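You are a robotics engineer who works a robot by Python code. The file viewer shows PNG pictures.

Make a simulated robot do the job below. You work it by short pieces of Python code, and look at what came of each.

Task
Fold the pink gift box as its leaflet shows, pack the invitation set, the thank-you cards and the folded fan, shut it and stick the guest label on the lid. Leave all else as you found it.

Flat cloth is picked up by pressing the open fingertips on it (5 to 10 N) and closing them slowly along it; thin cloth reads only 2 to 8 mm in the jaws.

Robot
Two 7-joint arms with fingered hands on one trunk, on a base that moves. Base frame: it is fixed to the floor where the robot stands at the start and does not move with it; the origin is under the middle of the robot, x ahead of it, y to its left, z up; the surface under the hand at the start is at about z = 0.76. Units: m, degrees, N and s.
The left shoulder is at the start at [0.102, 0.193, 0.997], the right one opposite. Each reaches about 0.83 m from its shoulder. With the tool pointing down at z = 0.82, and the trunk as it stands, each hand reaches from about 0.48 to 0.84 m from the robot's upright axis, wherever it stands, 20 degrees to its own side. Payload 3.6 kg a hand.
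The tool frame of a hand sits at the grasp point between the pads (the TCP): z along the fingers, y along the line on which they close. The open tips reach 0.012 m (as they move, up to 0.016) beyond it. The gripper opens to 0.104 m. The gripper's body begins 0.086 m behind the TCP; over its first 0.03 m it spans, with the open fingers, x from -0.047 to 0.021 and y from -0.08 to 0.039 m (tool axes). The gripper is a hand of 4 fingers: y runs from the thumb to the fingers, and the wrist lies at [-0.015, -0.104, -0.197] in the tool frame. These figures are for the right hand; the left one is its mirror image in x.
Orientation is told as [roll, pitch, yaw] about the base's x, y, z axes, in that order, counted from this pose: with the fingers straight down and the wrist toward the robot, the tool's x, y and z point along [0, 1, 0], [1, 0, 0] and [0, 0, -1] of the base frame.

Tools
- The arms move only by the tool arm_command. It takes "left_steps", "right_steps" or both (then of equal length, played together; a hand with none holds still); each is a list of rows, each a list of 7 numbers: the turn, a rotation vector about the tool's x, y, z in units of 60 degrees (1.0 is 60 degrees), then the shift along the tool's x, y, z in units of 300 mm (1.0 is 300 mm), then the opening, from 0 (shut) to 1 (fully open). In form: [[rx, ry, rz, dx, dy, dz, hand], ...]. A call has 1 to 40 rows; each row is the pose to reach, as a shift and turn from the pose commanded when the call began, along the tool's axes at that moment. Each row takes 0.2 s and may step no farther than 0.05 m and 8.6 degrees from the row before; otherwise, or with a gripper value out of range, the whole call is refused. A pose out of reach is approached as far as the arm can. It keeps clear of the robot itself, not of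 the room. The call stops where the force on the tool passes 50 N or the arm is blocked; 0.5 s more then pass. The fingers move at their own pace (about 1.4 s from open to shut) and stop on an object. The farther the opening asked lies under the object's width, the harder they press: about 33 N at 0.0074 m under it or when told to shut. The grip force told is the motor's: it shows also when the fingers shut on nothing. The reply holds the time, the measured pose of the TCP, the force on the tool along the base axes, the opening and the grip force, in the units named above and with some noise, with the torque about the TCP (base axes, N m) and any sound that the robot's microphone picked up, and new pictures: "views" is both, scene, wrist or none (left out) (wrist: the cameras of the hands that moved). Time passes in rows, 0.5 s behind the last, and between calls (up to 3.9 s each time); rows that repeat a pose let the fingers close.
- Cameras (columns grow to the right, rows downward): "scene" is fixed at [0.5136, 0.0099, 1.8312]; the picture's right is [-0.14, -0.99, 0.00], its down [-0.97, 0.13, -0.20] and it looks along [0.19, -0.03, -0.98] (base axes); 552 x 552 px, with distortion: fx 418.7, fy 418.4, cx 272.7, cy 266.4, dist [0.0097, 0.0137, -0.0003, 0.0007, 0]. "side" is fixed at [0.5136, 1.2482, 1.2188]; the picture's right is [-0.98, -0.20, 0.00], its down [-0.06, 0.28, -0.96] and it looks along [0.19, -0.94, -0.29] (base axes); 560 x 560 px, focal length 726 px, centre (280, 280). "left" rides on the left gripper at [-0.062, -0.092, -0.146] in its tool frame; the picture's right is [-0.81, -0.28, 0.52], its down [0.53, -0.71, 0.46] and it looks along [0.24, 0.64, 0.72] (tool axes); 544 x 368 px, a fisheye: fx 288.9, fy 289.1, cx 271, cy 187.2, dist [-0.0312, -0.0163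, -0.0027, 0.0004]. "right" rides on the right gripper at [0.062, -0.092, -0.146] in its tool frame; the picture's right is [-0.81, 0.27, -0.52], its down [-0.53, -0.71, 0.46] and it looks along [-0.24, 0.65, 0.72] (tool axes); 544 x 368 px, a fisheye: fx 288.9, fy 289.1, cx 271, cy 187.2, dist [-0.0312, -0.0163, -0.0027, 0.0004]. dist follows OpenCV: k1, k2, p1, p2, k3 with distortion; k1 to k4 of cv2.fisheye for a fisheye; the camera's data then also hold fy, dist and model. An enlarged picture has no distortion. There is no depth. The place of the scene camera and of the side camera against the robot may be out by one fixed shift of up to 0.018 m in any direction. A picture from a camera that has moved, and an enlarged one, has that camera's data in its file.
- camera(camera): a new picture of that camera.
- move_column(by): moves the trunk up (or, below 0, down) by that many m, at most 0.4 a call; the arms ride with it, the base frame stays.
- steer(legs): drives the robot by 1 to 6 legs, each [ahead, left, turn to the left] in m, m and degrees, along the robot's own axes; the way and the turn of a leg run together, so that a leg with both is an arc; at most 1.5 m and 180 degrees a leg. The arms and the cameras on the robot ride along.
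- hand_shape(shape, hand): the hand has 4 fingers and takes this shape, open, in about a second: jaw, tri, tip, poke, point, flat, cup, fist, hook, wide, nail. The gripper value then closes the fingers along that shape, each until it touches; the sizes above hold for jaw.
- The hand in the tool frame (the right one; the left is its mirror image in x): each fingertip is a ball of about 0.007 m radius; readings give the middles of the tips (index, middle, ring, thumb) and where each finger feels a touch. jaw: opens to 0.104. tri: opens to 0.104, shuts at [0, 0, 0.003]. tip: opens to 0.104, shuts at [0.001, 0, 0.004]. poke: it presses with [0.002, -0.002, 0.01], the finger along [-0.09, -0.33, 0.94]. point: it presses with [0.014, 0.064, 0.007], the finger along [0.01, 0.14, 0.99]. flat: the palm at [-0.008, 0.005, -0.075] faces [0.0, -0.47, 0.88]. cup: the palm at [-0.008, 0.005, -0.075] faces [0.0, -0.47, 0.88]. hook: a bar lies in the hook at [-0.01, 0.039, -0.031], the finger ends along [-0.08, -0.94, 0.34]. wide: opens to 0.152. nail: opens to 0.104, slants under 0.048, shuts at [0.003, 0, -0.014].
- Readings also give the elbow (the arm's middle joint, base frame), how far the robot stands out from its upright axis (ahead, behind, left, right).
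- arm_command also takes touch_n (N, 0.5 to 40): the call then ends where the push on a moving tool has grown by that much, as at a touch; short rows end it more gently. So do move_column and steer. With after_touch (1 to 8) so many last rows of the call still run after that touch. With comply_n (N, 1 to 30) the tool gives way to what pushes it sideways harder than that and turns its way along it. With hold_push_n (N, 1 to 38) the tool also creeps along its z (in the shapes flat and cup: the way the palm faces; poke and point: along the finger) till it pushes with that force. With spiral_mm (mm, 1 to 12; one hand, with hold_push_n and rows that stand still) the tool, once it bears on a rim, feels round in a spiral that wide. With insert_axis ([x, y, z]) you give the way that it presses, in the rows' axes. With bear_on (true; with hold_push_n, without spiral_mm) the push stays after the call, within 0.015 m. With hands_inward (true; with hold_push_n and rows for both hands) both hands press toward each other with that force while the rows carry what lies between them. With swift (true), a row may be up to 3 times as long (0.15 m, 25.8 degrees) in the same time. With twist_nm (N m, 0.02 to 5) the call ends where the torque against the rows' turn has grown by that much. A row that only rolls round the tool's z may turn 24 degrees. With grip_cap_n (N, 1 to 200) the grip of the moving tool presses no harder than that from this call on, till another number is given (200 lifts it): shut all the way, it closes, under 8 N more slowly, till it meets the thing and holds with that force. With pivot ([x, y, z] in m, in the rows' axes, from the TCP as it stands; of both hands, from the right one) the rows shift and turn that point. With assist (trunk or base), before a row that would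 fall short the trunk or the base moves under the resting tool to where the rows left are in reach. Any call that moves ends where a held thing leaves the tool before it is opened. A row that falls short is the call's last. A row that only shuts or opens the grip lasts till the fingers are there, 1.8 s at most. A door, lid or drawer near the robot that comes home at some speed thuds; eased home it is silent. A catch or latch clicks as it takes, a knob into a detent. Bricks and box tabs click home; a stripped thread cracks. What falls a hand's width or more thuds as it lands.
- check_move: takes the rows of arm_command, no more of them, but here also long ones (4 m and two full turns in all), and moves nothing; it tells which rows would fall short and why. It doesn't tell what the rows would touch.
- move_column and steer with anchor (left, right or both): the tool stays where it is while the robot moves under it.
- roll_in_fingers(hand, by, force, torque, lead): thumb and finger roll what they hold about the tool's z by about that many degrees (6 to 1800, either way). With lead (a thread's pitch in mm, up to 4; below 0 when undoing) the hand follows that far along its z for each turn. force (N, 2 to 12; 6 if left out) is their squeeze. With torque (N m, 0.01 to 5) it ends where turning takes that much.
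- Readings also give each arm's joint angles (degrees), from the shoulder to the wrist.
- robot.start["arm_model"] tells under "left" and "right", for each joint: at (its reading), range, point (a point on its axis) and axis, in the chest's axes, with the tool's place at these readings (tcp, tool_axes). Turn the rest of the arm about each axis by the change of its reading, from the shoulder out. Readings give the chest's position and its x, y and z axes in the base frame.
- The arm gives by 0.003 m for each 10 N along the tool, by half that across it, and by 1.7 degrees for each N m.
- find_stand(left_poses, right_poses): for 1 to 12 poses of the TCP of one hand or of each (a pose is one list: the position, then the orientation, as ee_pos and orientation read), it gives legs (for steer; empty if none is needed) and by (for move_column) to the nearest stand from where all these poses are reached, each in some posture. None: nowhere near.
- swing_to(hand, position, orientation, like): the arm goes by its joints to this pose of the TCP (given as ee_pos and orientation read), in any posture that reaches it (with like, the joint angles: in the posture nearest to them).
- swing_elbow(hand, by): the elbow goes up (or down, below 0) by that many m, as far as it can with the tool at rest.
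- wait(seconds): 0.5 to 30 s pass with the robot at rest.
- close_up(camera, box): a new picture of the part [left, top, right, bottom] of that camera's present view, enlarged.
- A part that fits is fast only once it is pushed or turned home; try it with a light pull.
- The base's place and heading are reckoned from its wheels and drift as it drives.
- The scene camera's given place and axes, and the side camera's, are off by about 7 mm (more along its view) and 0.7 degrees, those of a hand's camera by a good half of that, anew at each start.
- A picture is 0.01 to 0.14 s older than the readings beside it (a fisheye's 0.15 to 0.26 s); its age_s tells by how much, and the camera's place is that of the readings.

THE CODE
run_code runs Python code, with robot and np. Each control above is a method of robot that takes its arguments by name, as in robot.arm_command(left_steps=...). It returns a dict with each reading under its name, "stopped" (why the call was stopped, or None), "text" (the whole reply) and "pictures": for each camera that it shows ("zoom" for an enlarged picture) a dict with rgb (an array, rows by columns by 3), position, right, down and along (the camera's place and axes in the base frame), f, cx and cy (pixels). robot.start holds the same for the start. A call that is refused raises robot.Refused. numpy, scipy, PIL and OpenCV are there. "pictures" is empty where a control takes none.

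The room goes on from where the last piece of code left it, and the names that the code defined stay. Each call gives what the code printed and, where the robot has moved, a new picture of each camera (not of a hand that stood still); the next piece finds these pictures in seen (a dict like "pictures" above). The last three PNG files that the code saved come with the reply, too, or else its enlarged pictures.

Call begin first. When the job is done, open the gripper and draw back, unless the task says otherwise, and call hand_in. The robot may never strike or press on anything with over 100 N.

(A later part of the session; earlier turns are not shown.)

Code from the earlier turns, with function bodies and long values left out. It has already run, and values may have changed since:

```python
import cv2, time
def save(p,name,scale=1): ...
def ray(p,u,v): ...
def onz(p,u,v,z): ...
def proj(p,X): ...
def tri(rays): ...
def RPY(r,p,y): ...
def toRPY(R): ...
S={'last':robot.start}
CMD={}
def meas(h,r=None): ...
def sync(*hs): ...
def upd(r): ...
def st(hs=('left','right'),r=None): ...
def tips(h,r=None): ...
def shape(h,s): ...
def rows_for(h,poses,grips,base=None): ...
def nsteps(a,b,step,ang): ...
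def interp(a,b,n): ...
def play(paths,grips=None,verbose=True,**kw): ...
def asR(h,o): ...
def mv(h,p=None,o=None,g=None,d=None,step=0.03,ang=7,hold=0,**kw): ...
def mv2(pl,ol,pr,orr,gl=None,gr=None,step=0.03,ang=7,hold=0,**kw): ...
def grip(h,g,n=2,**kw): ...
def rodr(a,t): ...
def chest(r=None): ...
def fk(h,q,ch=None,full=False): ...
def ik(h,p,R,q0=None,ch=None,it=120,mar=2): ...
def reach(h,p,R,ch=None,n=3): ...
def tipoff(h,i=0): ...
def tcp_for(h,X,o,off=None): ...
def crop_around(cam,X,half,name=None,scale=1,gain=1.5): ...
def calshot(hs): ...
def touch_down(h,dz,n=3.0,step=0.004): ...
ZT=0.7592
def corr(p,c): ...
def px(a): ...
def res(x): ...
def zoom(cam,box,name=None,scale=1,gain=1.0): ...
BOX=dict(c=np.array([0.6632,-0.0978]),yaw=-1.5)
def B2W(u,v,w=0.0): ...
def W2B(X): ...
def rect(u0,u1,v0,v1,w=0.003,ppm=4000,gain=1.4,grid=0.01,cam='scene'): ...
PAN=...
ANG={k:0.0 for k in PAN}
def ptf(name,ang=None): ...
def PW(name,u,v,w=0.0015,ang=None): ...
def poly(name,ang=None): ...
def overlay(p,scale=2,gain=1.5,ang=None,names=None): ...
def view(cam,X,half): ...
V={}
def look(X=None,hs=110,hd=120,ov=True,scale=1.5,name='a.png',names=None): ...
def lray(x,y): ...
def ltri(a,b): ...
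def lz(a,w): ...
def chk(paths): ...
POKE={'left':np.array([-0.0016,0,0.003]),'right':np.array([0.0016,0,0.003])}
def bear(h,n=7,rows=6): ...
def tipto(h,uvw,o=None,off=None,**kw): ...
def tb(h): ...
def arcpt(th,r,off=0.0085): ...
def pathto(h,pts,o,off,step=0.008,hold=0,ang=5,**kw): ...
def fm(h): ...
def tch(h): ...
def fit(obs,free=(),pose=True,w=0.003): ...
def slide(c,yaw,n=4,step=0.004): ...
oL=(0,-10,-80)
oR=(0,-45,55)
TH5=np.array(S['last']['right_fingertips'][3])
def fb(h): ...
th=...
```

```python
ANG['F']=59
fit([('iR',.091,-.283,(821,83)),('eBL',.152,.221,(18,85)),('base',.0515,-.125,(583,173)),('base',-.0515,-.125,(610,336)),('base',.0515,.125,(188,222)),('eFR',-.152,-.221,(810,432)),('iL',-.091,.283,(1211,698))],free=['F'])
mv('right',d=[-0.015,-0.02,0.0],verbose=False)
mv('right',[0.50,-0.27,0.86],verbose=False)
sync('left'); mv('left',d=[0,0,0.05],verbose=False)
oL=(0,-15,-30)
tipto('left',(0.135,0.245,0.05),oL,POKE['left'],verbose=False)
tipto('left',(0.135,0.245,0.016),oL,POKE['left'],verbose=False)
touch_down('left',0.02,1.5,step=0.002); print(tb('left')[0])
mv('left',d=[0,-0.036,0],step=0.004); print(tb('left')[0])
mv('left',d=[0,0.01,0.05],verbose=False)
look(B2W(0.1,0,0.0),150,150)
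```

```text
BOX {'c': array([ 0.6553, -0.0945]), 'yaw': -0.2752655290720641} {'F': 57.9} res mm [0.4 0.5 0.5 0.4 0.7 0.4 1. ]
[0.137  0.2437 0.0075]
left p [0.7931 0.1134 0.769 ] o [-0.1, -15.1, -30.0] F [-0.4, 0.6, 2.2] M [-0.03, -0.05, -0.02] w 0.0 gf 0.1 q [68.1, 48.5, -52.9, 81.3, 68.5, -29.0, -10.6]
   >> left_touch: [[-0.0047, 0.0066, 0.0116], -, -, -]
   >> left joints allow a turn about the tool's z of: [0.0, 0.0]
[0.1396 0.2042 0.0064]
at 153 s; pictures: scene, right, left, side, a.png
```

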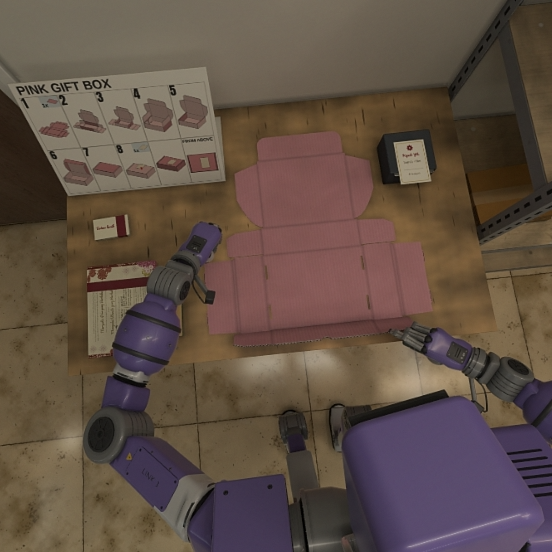

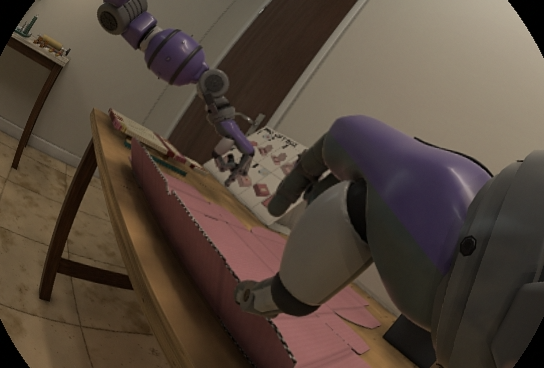

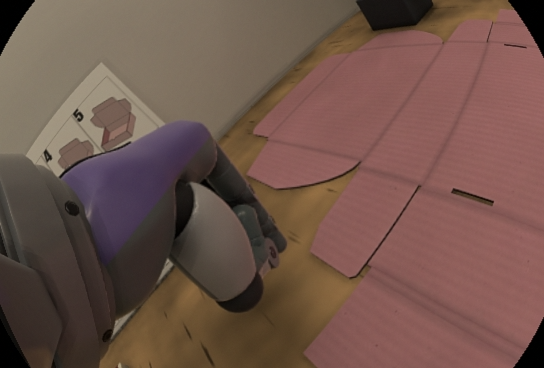

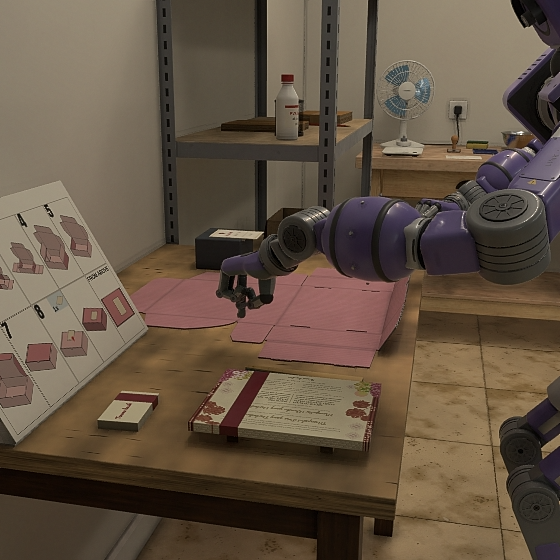

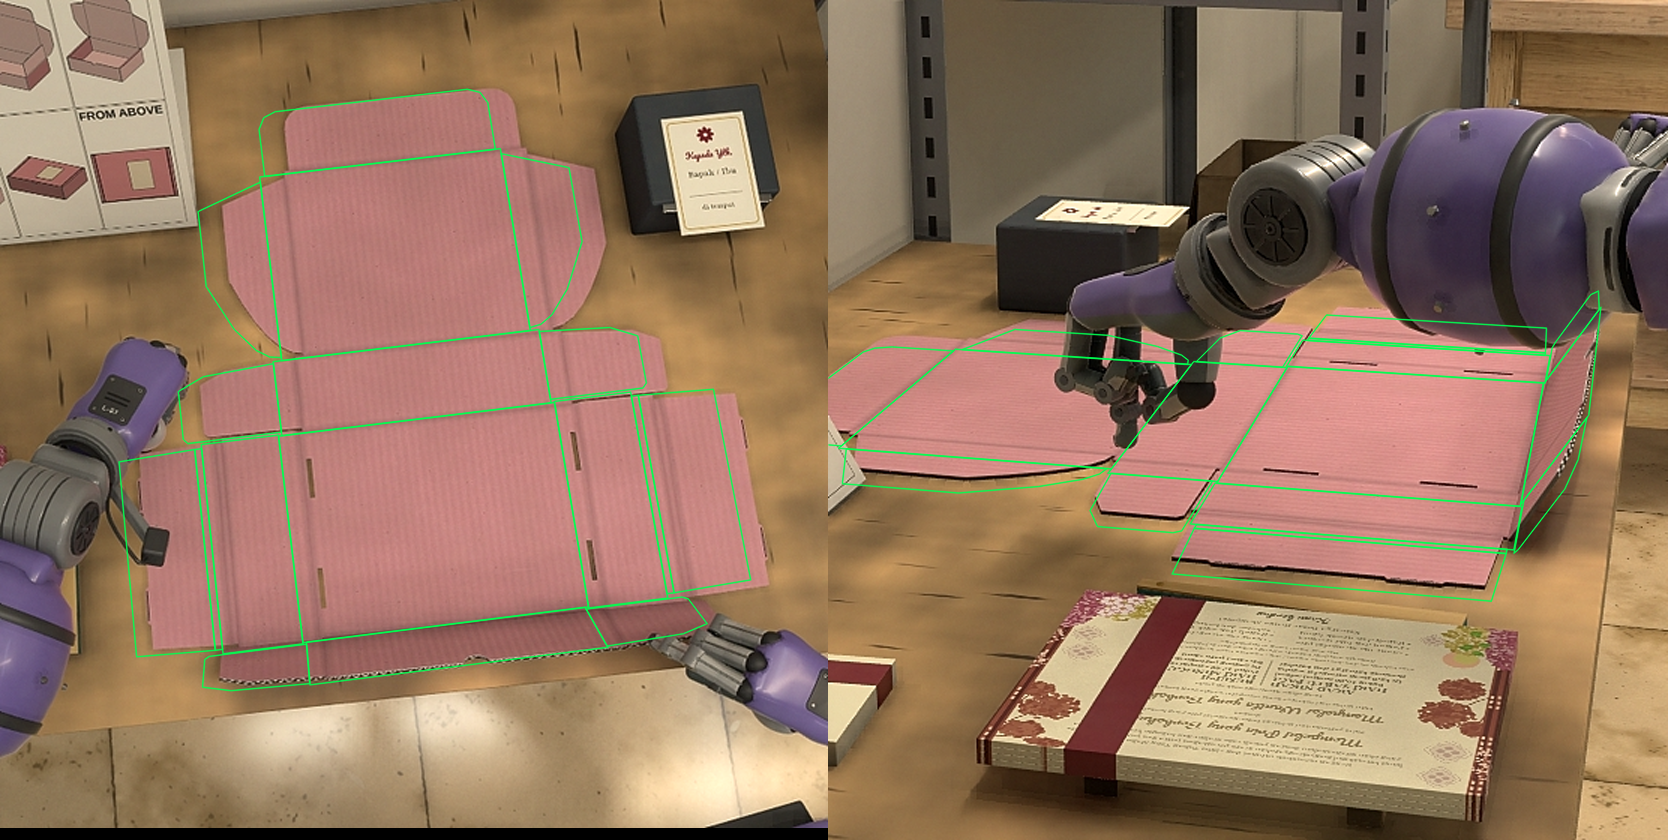

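```python
from scipy.ndimage import gaussian_filter, map_coordinates
from scipy.optimize import minimize
def pinkness(p):
    a=p['rgb'].astype(float)+1; R,G,B=a[...,0],a[...,1],a[...,2]
    return np.clip((R/G-1.22)/0.12,0,1)*np.clip((B/G-0.78)/0.1,0,1)*np.clip((1.3-B/G)/0.1,0,1)
SLOTS=[[(s*.033,t*.1225),(s*.070,t*.1225),(s*.070,t*.1275),(s*.033,t*.1275)] for s in (1,-1) for t in (1,-1)]
def _samples(pl,hole=False,skip=None):
    pl=np.array(pl); c=pl.mean(0); out=[]
    for i in range(len(pl)):
        a,b=pl[i],pl[(i+1)%len(pl)]; L=np.linalg.norm(b-a); n=np.array([b[1]-a[1],a[0]-b[0]])/L
        if n@((a+b)/2-c)<0:n=-n
        if hole:n=-n
        k=max(1,int(L/0.006))
        for t in (np.arange(k)+.5)/k: out.append(np.r_[a+(b-a)*t,n])
    return np.array(out)
def _inside(pt,pl): return cv2.pointPolygonTest((np.array(pl)*1000).astype(np.float32),(float(pt[0]*1000),float(pt[1]*1000)),False)>=0
EDG={}
for n in PAN:
    s=_samples(PAN[n][3]); keep=[not any(_inside(x[:2]+x[2:]*0.001,PAN[m][3]) for m in PAN if m!=n) for x in s]; EDG[n]=s[keep]
EDG['base']=np.vstack([_samples(s,True) for s in SLOTS]*3)
def B2Wv(P):
    a=np.radians(BOX['yaw']); c,s=np.cos(a),np.sin(a)
    return np.c_[BOX['c'][0]+c*P[:,0]-s*P[:,1],BOX['c'][1]+s*P[:,0]+c*P[:,1],ZT+P[:,2]]
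def afit(free=(),pose=True,names=None,cams=('scene','side'),scales=(0.008,0.004,0.002,0.001)):
    names=names or list(PAN)
    pk={c:pinkness(V[c]) for c in cams}
    x=np.r_[BOX['c']*1000,BOX['yaw']*4,[ANG[k] for k in free]]
    def setx(x):
        BOX['c']=x[:2]/1000; BOX['yaw']=float(x[2]/4)
        for k,a in zip(free,x[3:]): ANG[k]=float(a)
    for sc in scales:
        bl={c:gaussian_filter(pk[c],sc*0.7*V[c]['f']/1.15) for c in cams}
        def f(x):
            setx(x); I=[];O=[]
            for n in names:
                e=EDG[n]
                if len(e)==0: continue
                R,t=ptf(n); z=np.full((len(e),1),0.002)
                I.append(np.c_[e[:,:2]-e[:,2:]*sc,z]@R.T+t); O.append(np.c_[e[:,:2]+e[:,2:]*sc,z]@R.T+t)
            I=B2Wv(np.vstack(I)); O=B2Wv(np.vstack(O)); tot=0
            for c in cams:
                a=proj(V[c],I); b=proj(V[c],O)
                d=map_coordinates(bl[c],[a[:,1],a[:,0]],order=1,mode='nearest')-map_coordinates(bl[c],[b[:,1],b[:,0]],order=1,mode='nearest')
                tot+=(np.clip(d,0,1)**2).sum()*(1 if c=='scene' else 0.5)
            return -tot
        best=f(x); stp=sc*1000
        idx=list(range(0 if pose else 3,len(x)))
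        for rep in range(3):
            imp=True
            while imp:
                imp=False
                for i in idx:
                    for sg in (1,-1):
                        y=x.copy(); y[i]+=sg*stp; v=f(y)
                        if v<best-1e-6: best=v;x=y;imp=True
            stp/=2
    setx(x); print('BOX',BOX['c'].round(4),round(BOX['yaw'],2),{k:round(ANG[k],1) for k in free},'score',round(-best,1))
def redraw(name='a.png',names=None):
    sc=V['scale']; a=overlay(V['scene'],sc,names=names); b=overlay(V['side'],sc,names=names)
    H=max(a.shape[0],b.shape[0]); a=cv2.copyMakeBorder(a,0,H-a.shape[0],0,0,0); b=cv2.copyMakeBorder(b,0,H-b.shape[0],0,0,0); save(np.hstack([a,b]),name)
t=time.time(); BOX['c']+=[0,-0.018]; afit(['F']); print(time.time()-t)
# ---- hand model
MCP=np.array([[0.008,0.034,-0.08],[-0.011,0.036,-0.08],[-0.029,0.032,-0.083]]); CMC=np.array([0.004,-0.034,-0.089])
def chain(a,b,Ls,bulge):
    # planar 3-link chain with equal bends from a to b
    d=b-a; L=np.linalg.norm(d); e=d/L; n=bulge-e*(bulge@e); n/=np.linalg.norm(n)
    lo,hi=0,1.9
    for _ in range(20):
        t=(lo+hi)/2; v=Ls[0]+Ls[1]*np.exp(-1j*t)+Ls[2]*np.exp(-1j*1.8*t)
        lo,hi=(t,hi) if abs(v)>L else (lo,t)
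    r=np.exp(-1j*np.angle(v)); p1=Ls[0]*r; p2=p1+Ls[1]*np.exp(-1j*t)*r
    return [a,a+e*p1.real+n*p1.imag,a+e*p2.real+n*p2.imag,b]
def caps(a,b,r0,r1,tag,step=0.008):
    k=max(1,int(np.linalg.norm(np.array(b)-a)/step)); return [(np.array(a)+(np.array(b)-a)*i/k,r0+(r1-r0)*i/k,tag) for i in range(k+1)]
def hand_model(h,ft=None,shape_=None):
    ft=np.array(S['last'][h+'_fingertips'] if ft is None else ft,float).copy(); shape_=shape_ or S['last'][h+'_shape']
    if h=='left': ft[:,0]*=-1
    sp=[]
    for i,nm in enumerate(('index','middle','ring')):
        if ft[i,2]<-0.04 and ft[i,1]<0.01:
            x=MCP[i,0]; J=[MCP[i],np.array([x,0.035 if i<2 else 0.027,-0.030 if i<2 else -0.034]),np.array([x,0.004 if i<2 else -0.003,-0.030 if i<2 else -0.037]),ft[i]]
        else: J=chain(MCP[i],ft[i],(0.045,0.028,0.018),np.array([0,1,0.3]))
        sp+=caps(J[0],J[1],0.009,0.009,nm+'0')+caps(J[1],J[2],0.009,0.0085,nm+'1')+caps(J[2],J[3],0.008,0.007,nm+'2')
    J=chain(CMC,ft[3],(0.041,0.036,0.019),np.array([0,-1,0.4]))
    sp+=caps(J[0],J[1],0.016,0.012,'thumb0')+caps(J[1],J[2],0.011,0.0085,'thumb1')+caps(J[2],J[3],0.008,0.007,'thumb2')
    for x in (0.006,-0.013,-0.032): sp+=caps([x,0.03,-0.084],[x,-0.05,-0.12],0.013,0.019,'palm',0.012)
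    sp+=caps([-0.015,-0.062,-0.141],[-0.015,-0.104,-0.197],0.036,0.048,'wrist',0.015)
    sp+=caps([0.02,-0.075,-0.155],[0.062,-0.095,-0.150],0.012,0.021,'cam',0.012)
    P=np.array([s[0] for s in sp]); 
    if h=='left': P[:,0]*=-1
    return P,np.array([s[1] for s in sp]),[s[2] for s in sp]
def arm_spheres(h,p,R,hm,q=None):
    P=p+hm[0]@R.T; r=hm[1]; tg=list(hm[2])
    if q is not None:
        J=fk(h,q,full=True)[2]; w,e,s=J[5],J[3],J[1]
        ts=np.linspace(0.2,1,9); rr=np.interp(ts,[0.2,0.35,0.6,0.75,1],[0.05,0.062,0.062,0.048,0.06])
        P=np.vstack([P,w+(e-w)*ts[:,None],e+(s-e)*np.linspace(0.2,0.6,3)[:,None]]); r=np.r_[r,rr,[0.055]*3]; tg+=['fore']*9+['upper']*3
    return P,r,tg
def dpoly(P,pl):
    n=np.cross(pl[1]-pl[0],pl[2]-pl[1]); n/=np.linalg.norm(n)
    A=pl; E=np.roll(pl,-1,0)-pl; D=P[:,None,:]-A[None]
    ins=(np.einsum('pek,ek->pe',D,np.cross(n,E))>=0).all(1)
    t=np.clip(np.einsum('pek,ek->pe',D,E)/(E*E).sum(1),0,1)
    de=np.linalg.norm(D-t[...,None]*E,axis=2).min(1)
    return np.where(ins,np.abs((P-pl[0])@n),de)
OBS={'table':([0.497,-0.53,0.66],[1.2,0.56,ZT]),'disp':([0.872,-0.455,ZT],[1.01,-0.325,0.837]),'inv':([0.548,0.285,ZT],[0.777,0.467,0.791]),'cards':([0.846,0.352,ZT],[0.91,0.447,0.774]),
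'fan':([0.57,0.22,ZT],[0.77,0.255,0.775]),'post':([0.705,-0.66,0],[0.765,-0.575,1.8]),'shelf':([0.72,-1.2,0],[1.2,-0.59,1.8])}
LEAF=np.array([[0.955,0.085,ZT],[0.975,0.53,ZT],[1.13,0.53,1.0],[1.11,0.085,1.0]])
def clear(sph,ang=None,skip=(),others=None,top=4,panels=None):
    P,r,tg=sph; out={}
    def add(name,d):
        d=d.copy()
        for a,b in skip:
            if name==b or b=='*': d[[t.startswith(a) for t in tg]]=9
        i=d.argmin(); out[(tg[i],name)]=d[i]
    for n in (panels if panels is not None else PAN): add(n,dpoly(P,poly(n,ang))-r-0.0015)
    for n,(lo,hi) in OBS.items(): add(n,np.linalg.norm(np.maximum(0,np.maximum(np.array(lo)-P,P-hi)),axis=1)-r)
    add('leaf',dpoly(P,LEAF)-r)
    if others is not None: add('other',(np.linalg.norm(P[:,None]-others[0][None],axis=2)-others[1][None]).min(1)-r)
    return sorted([(round(float(v),4),)+k for k,v in out.items()])[:top]
def now_sph(h): 
    p,R=meas(h); return arm_spheres(h,p,R,hand_model(h),S['last'][h+'_joint angles'])
look(B2W(0.1,0,0.0),170,170)
a=overlay(V['scene'],1.5); b=overlay(V['side'],1.5)
for im,c in ((a,'scene'),(b,'side')):
    for h in ('left','right'):
        P,r,tg=now_sph(h); uv=(proj(V[c],P)+.5)*1.5; dd=(P-V[c]['position'])@V[c]['along']
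        for (u,v),rr,d in list(zip(uv,r,dd))[::2]: cv2.circle(im,(int(u),int(v)),int(rr/d*V[c]['f']*1.5),(255,255,0),1)
save(np.hstack([cv2.copyMakeBorder(a,0,b.shape[0]-a.shape[0],0,0,0),b]),'a.png')
print(clear(now_sph('left')),clear(now_sph('right')))
```

```text
BOX [ 0.6543 -0.1123] -1.4 {'F': 60.4} score 269.9
1.1085262298583984
[(0.0487, 'index2', 'eBL'), (0.05, 'index2', 'table'), (0.059, 'index2', 'iL'), (0.0625, 'index2', 'bL')] [(0.0272, 'thumb2', 'eFR'), (0.0486, 'index2', 'F'), (0.0691, 'thumb2', 'table'), (0.0897, 'thumb2', 'oR')]
at 153 s; pictures: a.png
```

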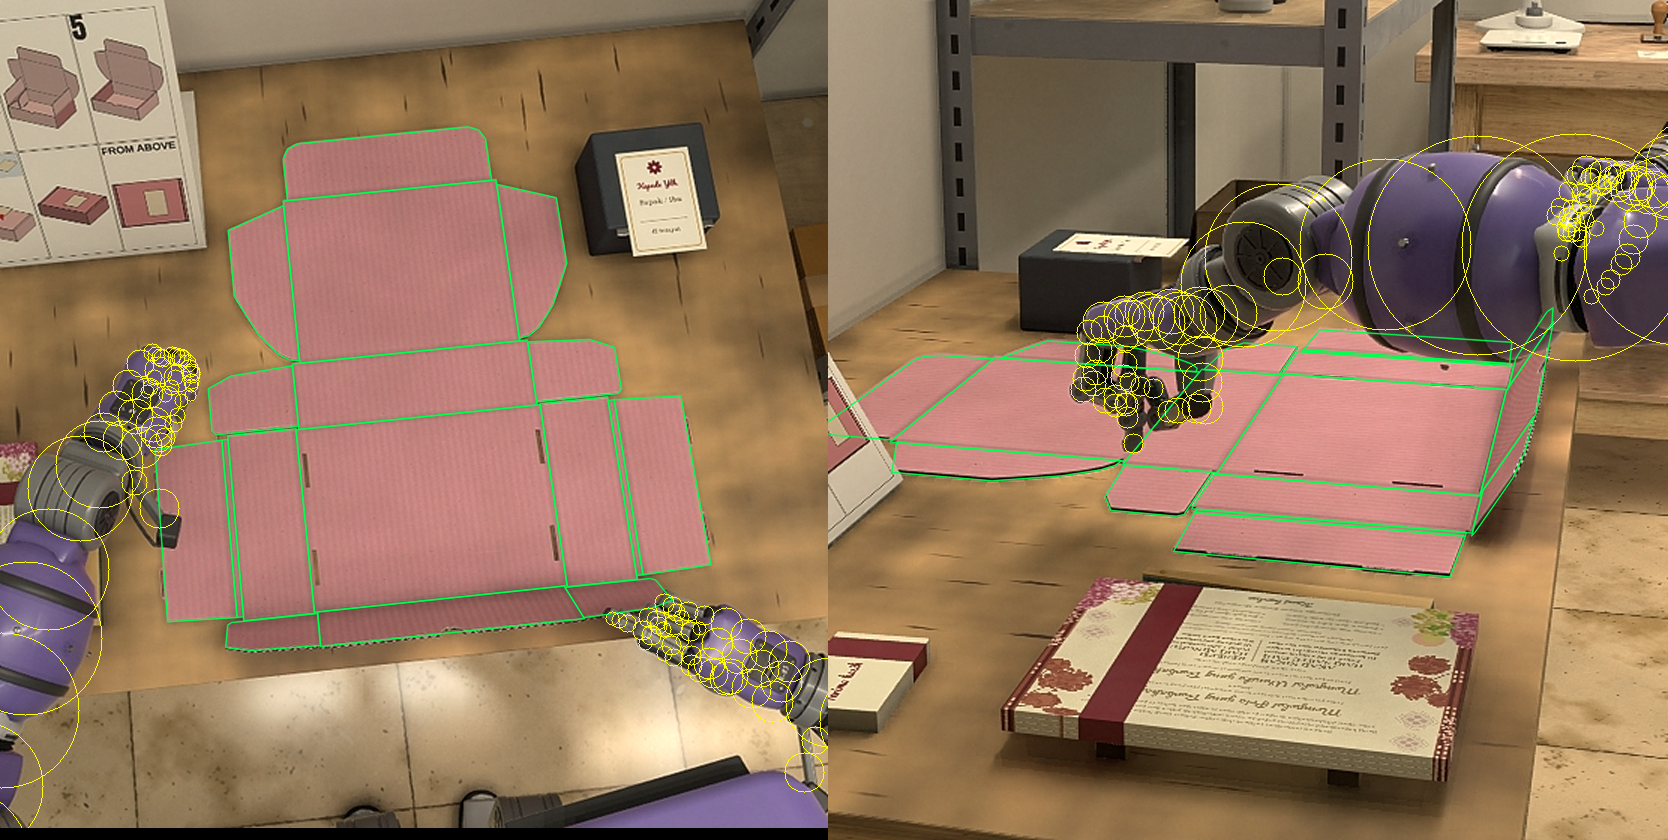

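```python
import inspect
_hm=hand_model
def hand_model(h,ft=None,shape_=None):
    P,r,tg=_hm(h,ft,shape_); r=r.copy(); sg=-1 if h=='left' else 1
    for i,t in enumerate(tg):
        if t=='wrist': r[i]=min(r[i],0.043)
    return np.vstack([P,[[sg*0.070,-0.103,-0.160]]]),np.r_[r,0.02],tg+['cam']
def plan_check(h,poses,hm=None,angs=None,skip=(),others=None,q=None,top=3,pr=True):
    hm=hm or hand_model(h); q=np.array(S['last'][h+'_joint angles']) if q is None else q; worst=9
    for i,(p,R) in enumerate(poses):
        q,e=ik(h,p,R,q)
        c=clear(arm_spheres(h,p,R,hm,q),angs[i] if angs else None,skip,others,top)
        worst=min(worst,c[0][0] if e<1e-3 else -1)
        if pr: print(i,'ik%.4f'%e,q.round(0),c)
    return worst,q
oL=(0,0,-88)
mv('left',B2W(0.05,0.10,0.10),(0,-5,-60),verbose=False)
shape('left','jaw'); 
mv('left',B2W(0.035,-0.01,0.04),oL,g=0.8,hold=3); print(tb('left'))
mv('left',B2W(0.035,-0.01,0.022),oL,verbose=False)
touch_down('left',0.02,3); bear('left',12); print(tb('left'))
oR=(0,-40,50)
ths=[60,80,100,120,130]
poses=[(tcp_for('right',B2W(-0.097+arcpt(t,0.062)[0],-0.025,arcpt(t,0.062)[1]),oR,TH5),RPY(*oR)) for t in ths]
plan_check('right',poses,angs=[dict(ANG,F=t) for t in ths],skip=[('thumb2','F')],others=now_sph('left'))
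```

```text
left p [ 0.6851 -0.1228  0.7995] o [-0.2, 0.1, -88.2] F [-0.2, -0.1, -0.4] M [-0.03, 0.03, -0.02] w 0.0839 gf 0.1 q [84.2, 25.1, -65.6, 82.4, 82.5, -64.5, -43.2]
   >> left joints allow a turn about the tool's z of: [80.0, -130.0]
[[ 0.0277 -0.0592  0.0362]
 [ 0.0444 -0.0584  0.0357]
 [ 0.0604 -0.0579  0.0402]
 [ 0.0284  0.0395  0.0375]]
left p [ 0.6911 -0.1236  0.7742] o [0.2, -0.6, -88.0] F [-0.5, 2.1, 11.6] M [-0.31, -0.1, 0.04] w 0.0827 gf 0.0 q [82.8, 23.6, -66.5, 77.9, 83.0, -61.4, -47.3]
   >> left_touch: [-, [0.0079, 0.047, 0.0122], -, [-0.0033, -0.0542, 0.0104]]
   >> left joints allow a turn about the tool's z of: [60.0, -170.0]
[[ 0.0339 -0.0599  0.0115]
 [ 0.0514 -0.058   0.012 ]
 [ 0.0666 -0.0585  0.0157]
 [ 0.0343  0.0391  0.0111]]
0 ik0.0000 [ 28.  49. -48. 133.  -6. -18.  37.] [(0.0052, 'thumb1', 'F'), (0.0442, 'thumb2', 'table'), (0.0546, 'thumb2', 'base')]
1 ik0.0000 [ 34.  50. -50. 132.  -2. -19.  37.] [(0.009, 'thumb1', 'F'), (0.0544, 'thumb2', 'table'), (0.0545, 'thumb2', 'base')]
2 ik0.0000 [ 40.  50. -52. 130.   2. -19.  37.] [(0.0117, 'thumb1', 'F'), (0.0543, 'thumb2', 'base'), (0.0558, 'index1', 'other')]
3 ik0.0000 [ 44.  49. -54. 126.   4. -17.  37.] [(0.0127, 'thumb1', 'F'), (0.0464, 'ring0', 'other'), (0.0497, 'thumb2', 'base')]
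4 ik0.0002 [ 46.  49. -55. 123.   5. -16.  37.] [(0.0126, 'thumb1', 'F'), (0.0361, 'ring0', 'other'), (0.0447, 'thumb2', 'base')]
at 161 s; pictures: scene, left, side
```

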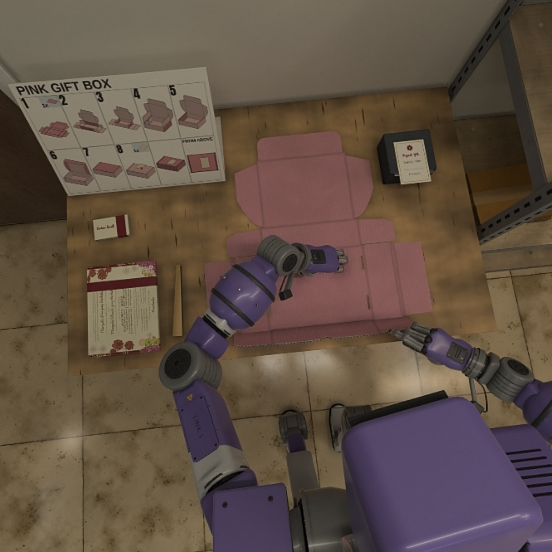

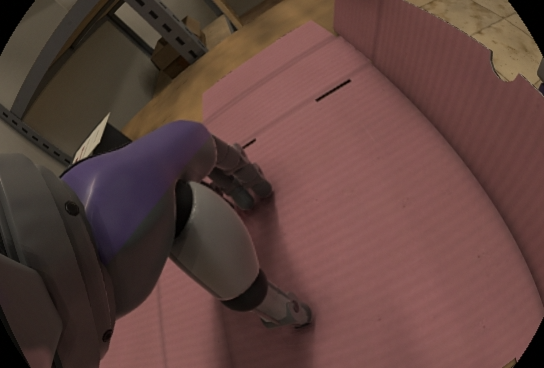

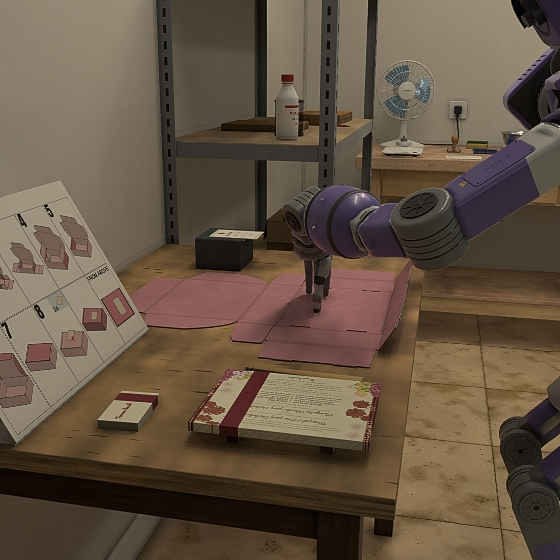

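```python
def Fpt(t,r=0.062,v=-0.025): a,w=arcpt(t,r); return (-0.097+a,v,w)
tipto('right',(-0.165,-0.10,0.07),oR,TH5,verbose=False)
pathto('right',[(-0.16,-0.025,0.05),Fpt(56)],oR,TH5,step=0.015,verbose=False)
for ts in ([66,76,86],[96,106],[114,123]):
    pathto('right',[Fpt(t) for t in ts],oR,TH5,step=0.005,hold=3,verbose=False); print(ts[-1],tb('right')[3],fb('right'),fb('left'))
ANG['F']=118
look(B2W(0.0,0,0.02),130,110,name='b.png',ov=False); afit(['F']); redraw('b.png')
pathto('right',[Fpt(t) for t in (110,100,90,80,70)],oR,TH5,step=0.005,hold=3,verbose=False); print(fb('right'))
ANG['F']=88
look(B2W(0.0,0,0.02),130,110,ov=False); afit(['F']); redraw()
```

```text
86 [-0.1111 -0.0246  0.064 ] [-2.8 -0.3 -1.4] [ 0.2  1.2 12.2]
106 [-0.0905 -0.0219  0.0661] [-3.8 -1.  -0.5] [ 0.4  0.6 11.7]
123 [-0.0717 -0.0233  0.0604] [-5.  -0.1  0.9] [ 1.  -0.3 11.6]
BOX [ 0.6543 -0.112 ] -1.46 {'F': 177.0} score 187.3
[-0.  -0.1  0.2]
BOX [ 0.6543 -0.1123] -1.46 {'F': 177.5} score 203.5
at 175 s; pictures: scene, right, side, b.png, a.png
```

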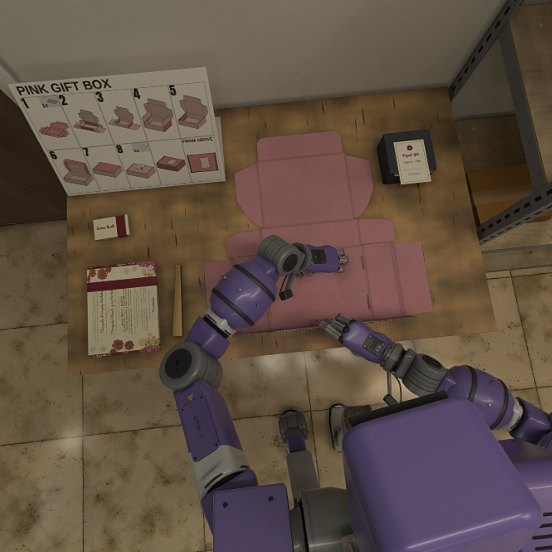

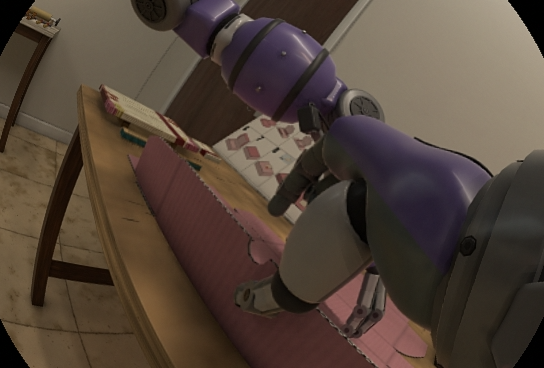

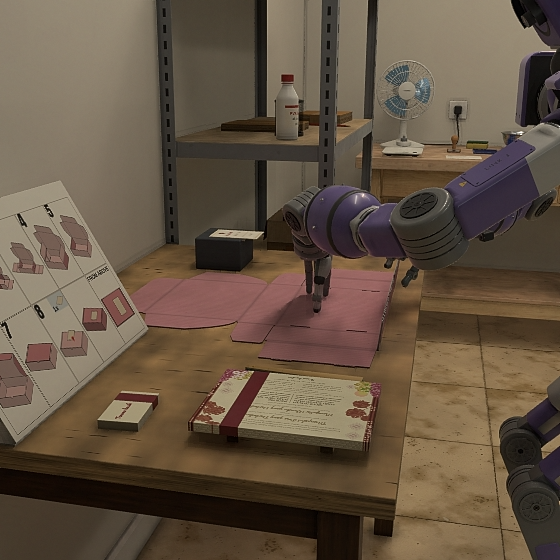

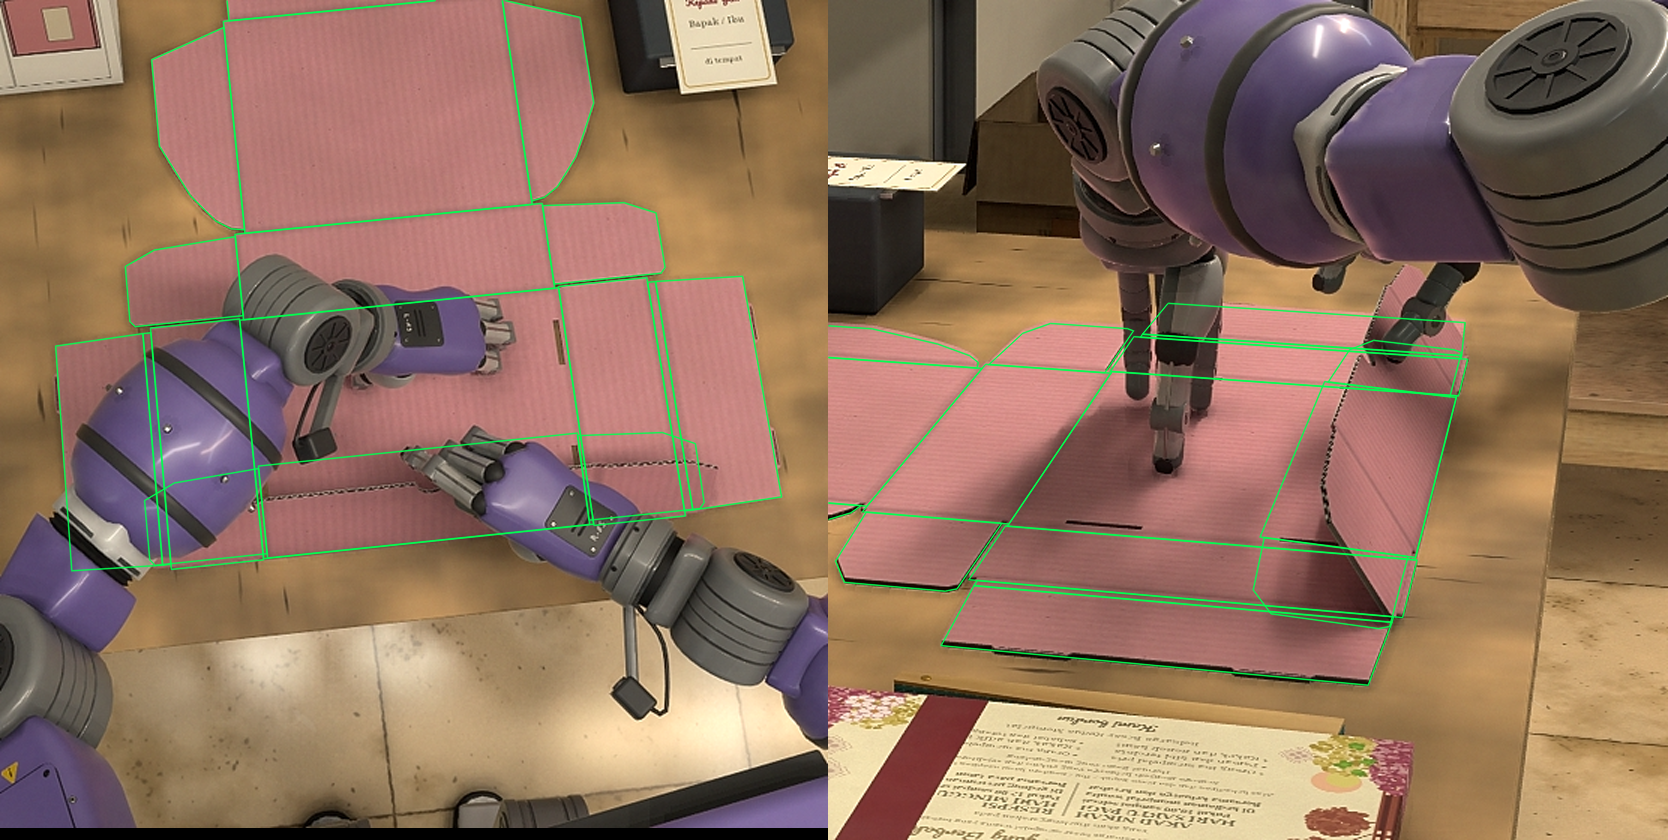

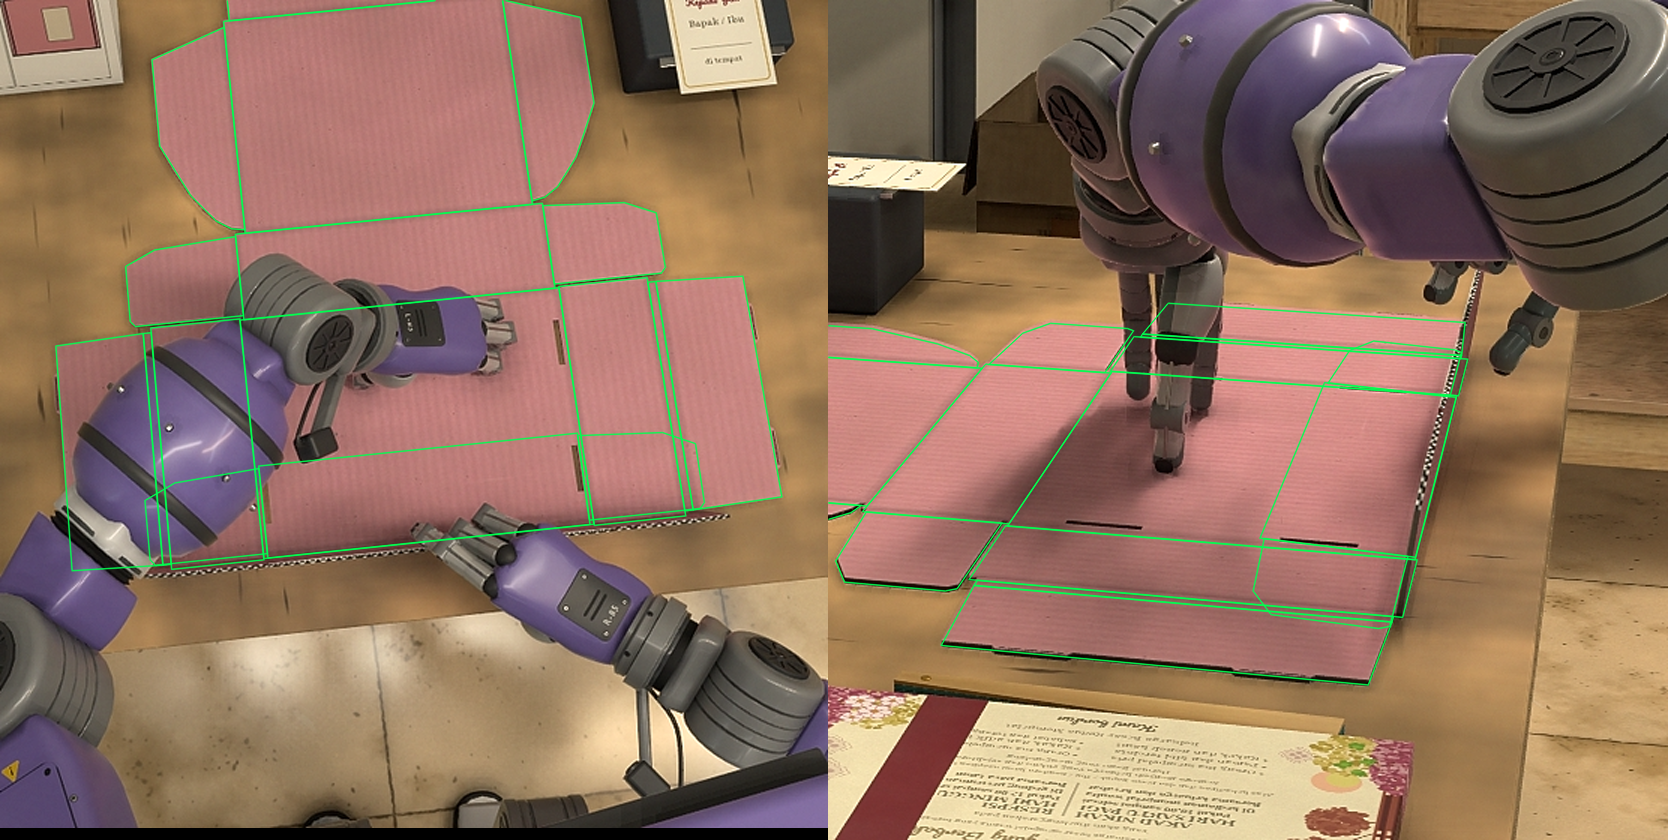

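```python
ANG['F']=115; fit([('eFR',-.152,-.221,(718,467)),('eFL',-.152,.221,(1330,523))],free=['F'],pose=False,w=0.0015)
ANG['F']=85; fit([('eFR',-.152,-.221,(729,516)),('eFL',-.152,.221,(1418,508))],free=['F'],pose=False,w=0.0015)
```

```text
BOX {'c': array([ 0.6543, -0.1123]), 'yaw': -1.462765529072064} {'F': 123.5} res mm [0.6 0.9]
BOX {'c': array([ 0.6543, -0.1123]), 'yaw': -1.462765529072064} {'F': 82.8} res mm [0.6 2.1]
at 175 s; pictures: none, as the robot has not moved
```

```python
pathto('right',[Fpt(t) for t in (80,90,100,110,120,127,133)],oR,TH5,step=0.006,hold=3,verbose=False); print(tb('right')[3],fb('right'),fb('left'))
pathto('right',[Fpt(t) for t in (120,110,100,90,80,70)],oR,TH5,step=0.006,hold=1,verbose=False); print(fb('right'))
mv('right',d=[-0.02,-0.05,0.03],verbose=False)
ANG['F']=89
look(B2W(0.0,0,0.02),130,110)
```

```text
[-0.0627 -0.024   0.0551] [-5.2 -0.1  2. ] [ 0.8 -0.9 12.2]
[ 0.2 -0.5  0.3]
at 183 s; pictures: scene, right, side, a.png
```

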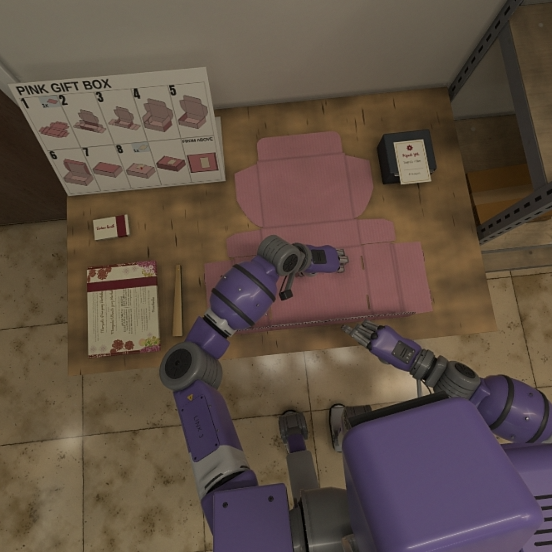

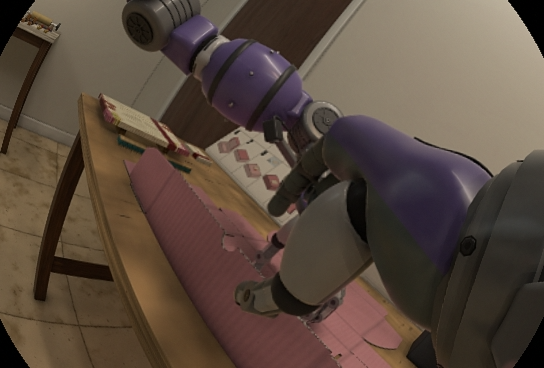

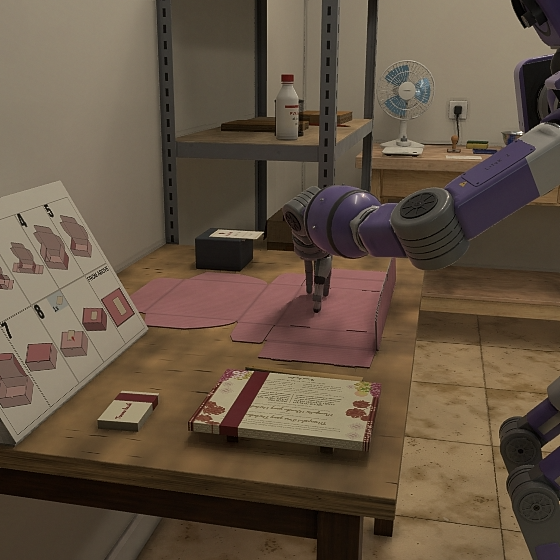

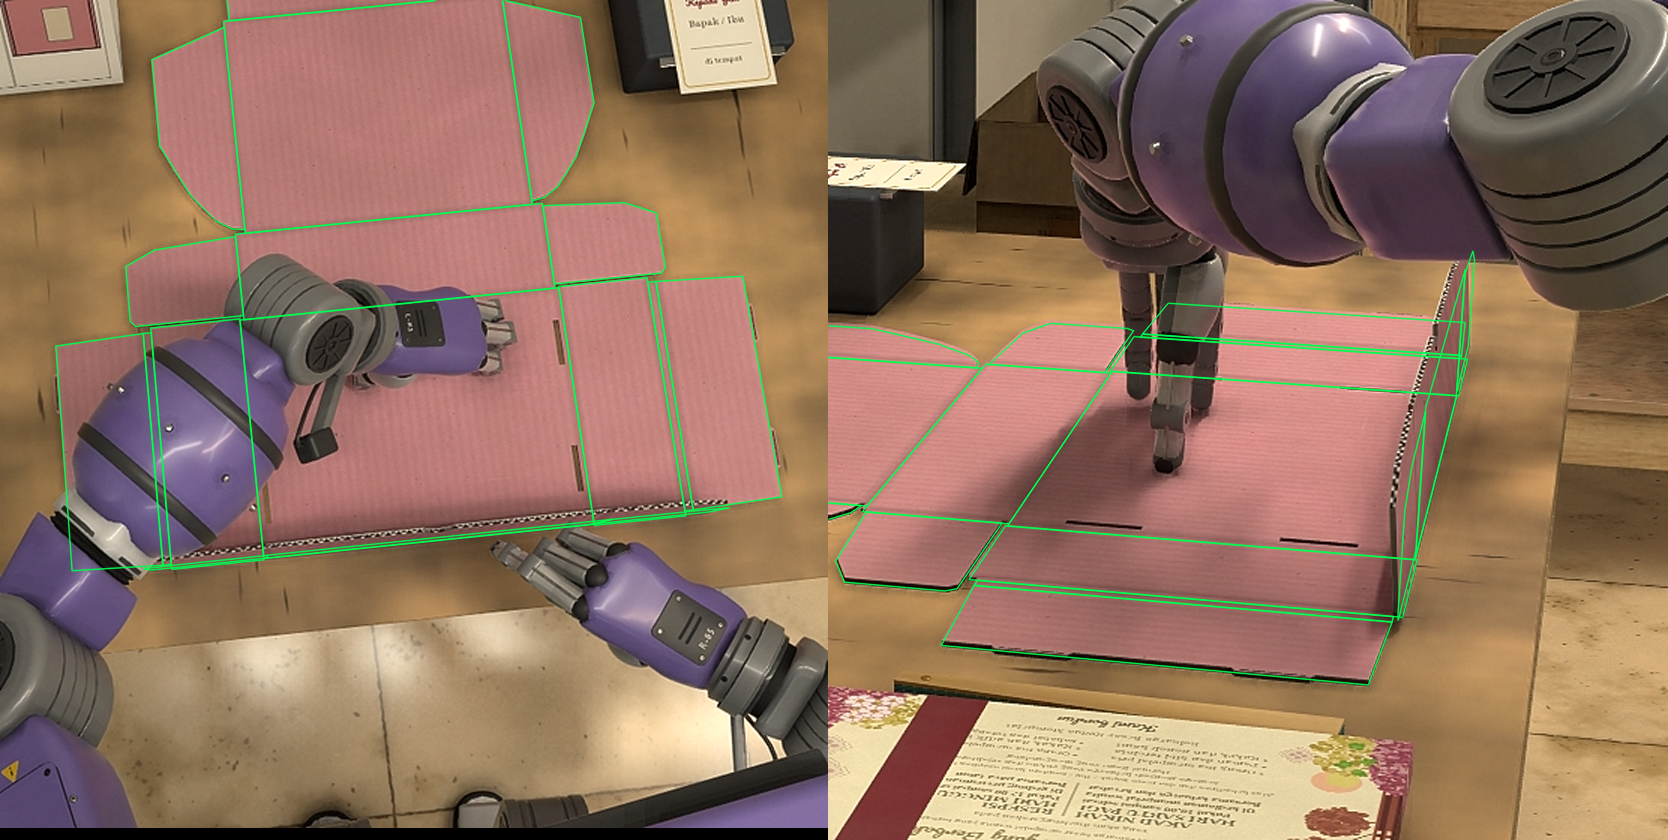

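```python
fit([('eFR',-.152,-.221,(727,502)),('eFL',-.152,.221,(1393,505))],free=['F'],pose=False,w=0.0015)
sync('left'); mv('left',d=[0,0,0.06],verbose=False)
upd(robot.wait(seconds=20))
look(B2W(0.0,0,0.02),130,110)
```

```text
BOX {'c': array([ 0.6543, -0.1123]), 'yaw': -1.462765529072064} {'F': 93.7} res mm [0.4 2.3]
at 204 s; pictures: scene, left, side, a.png
```

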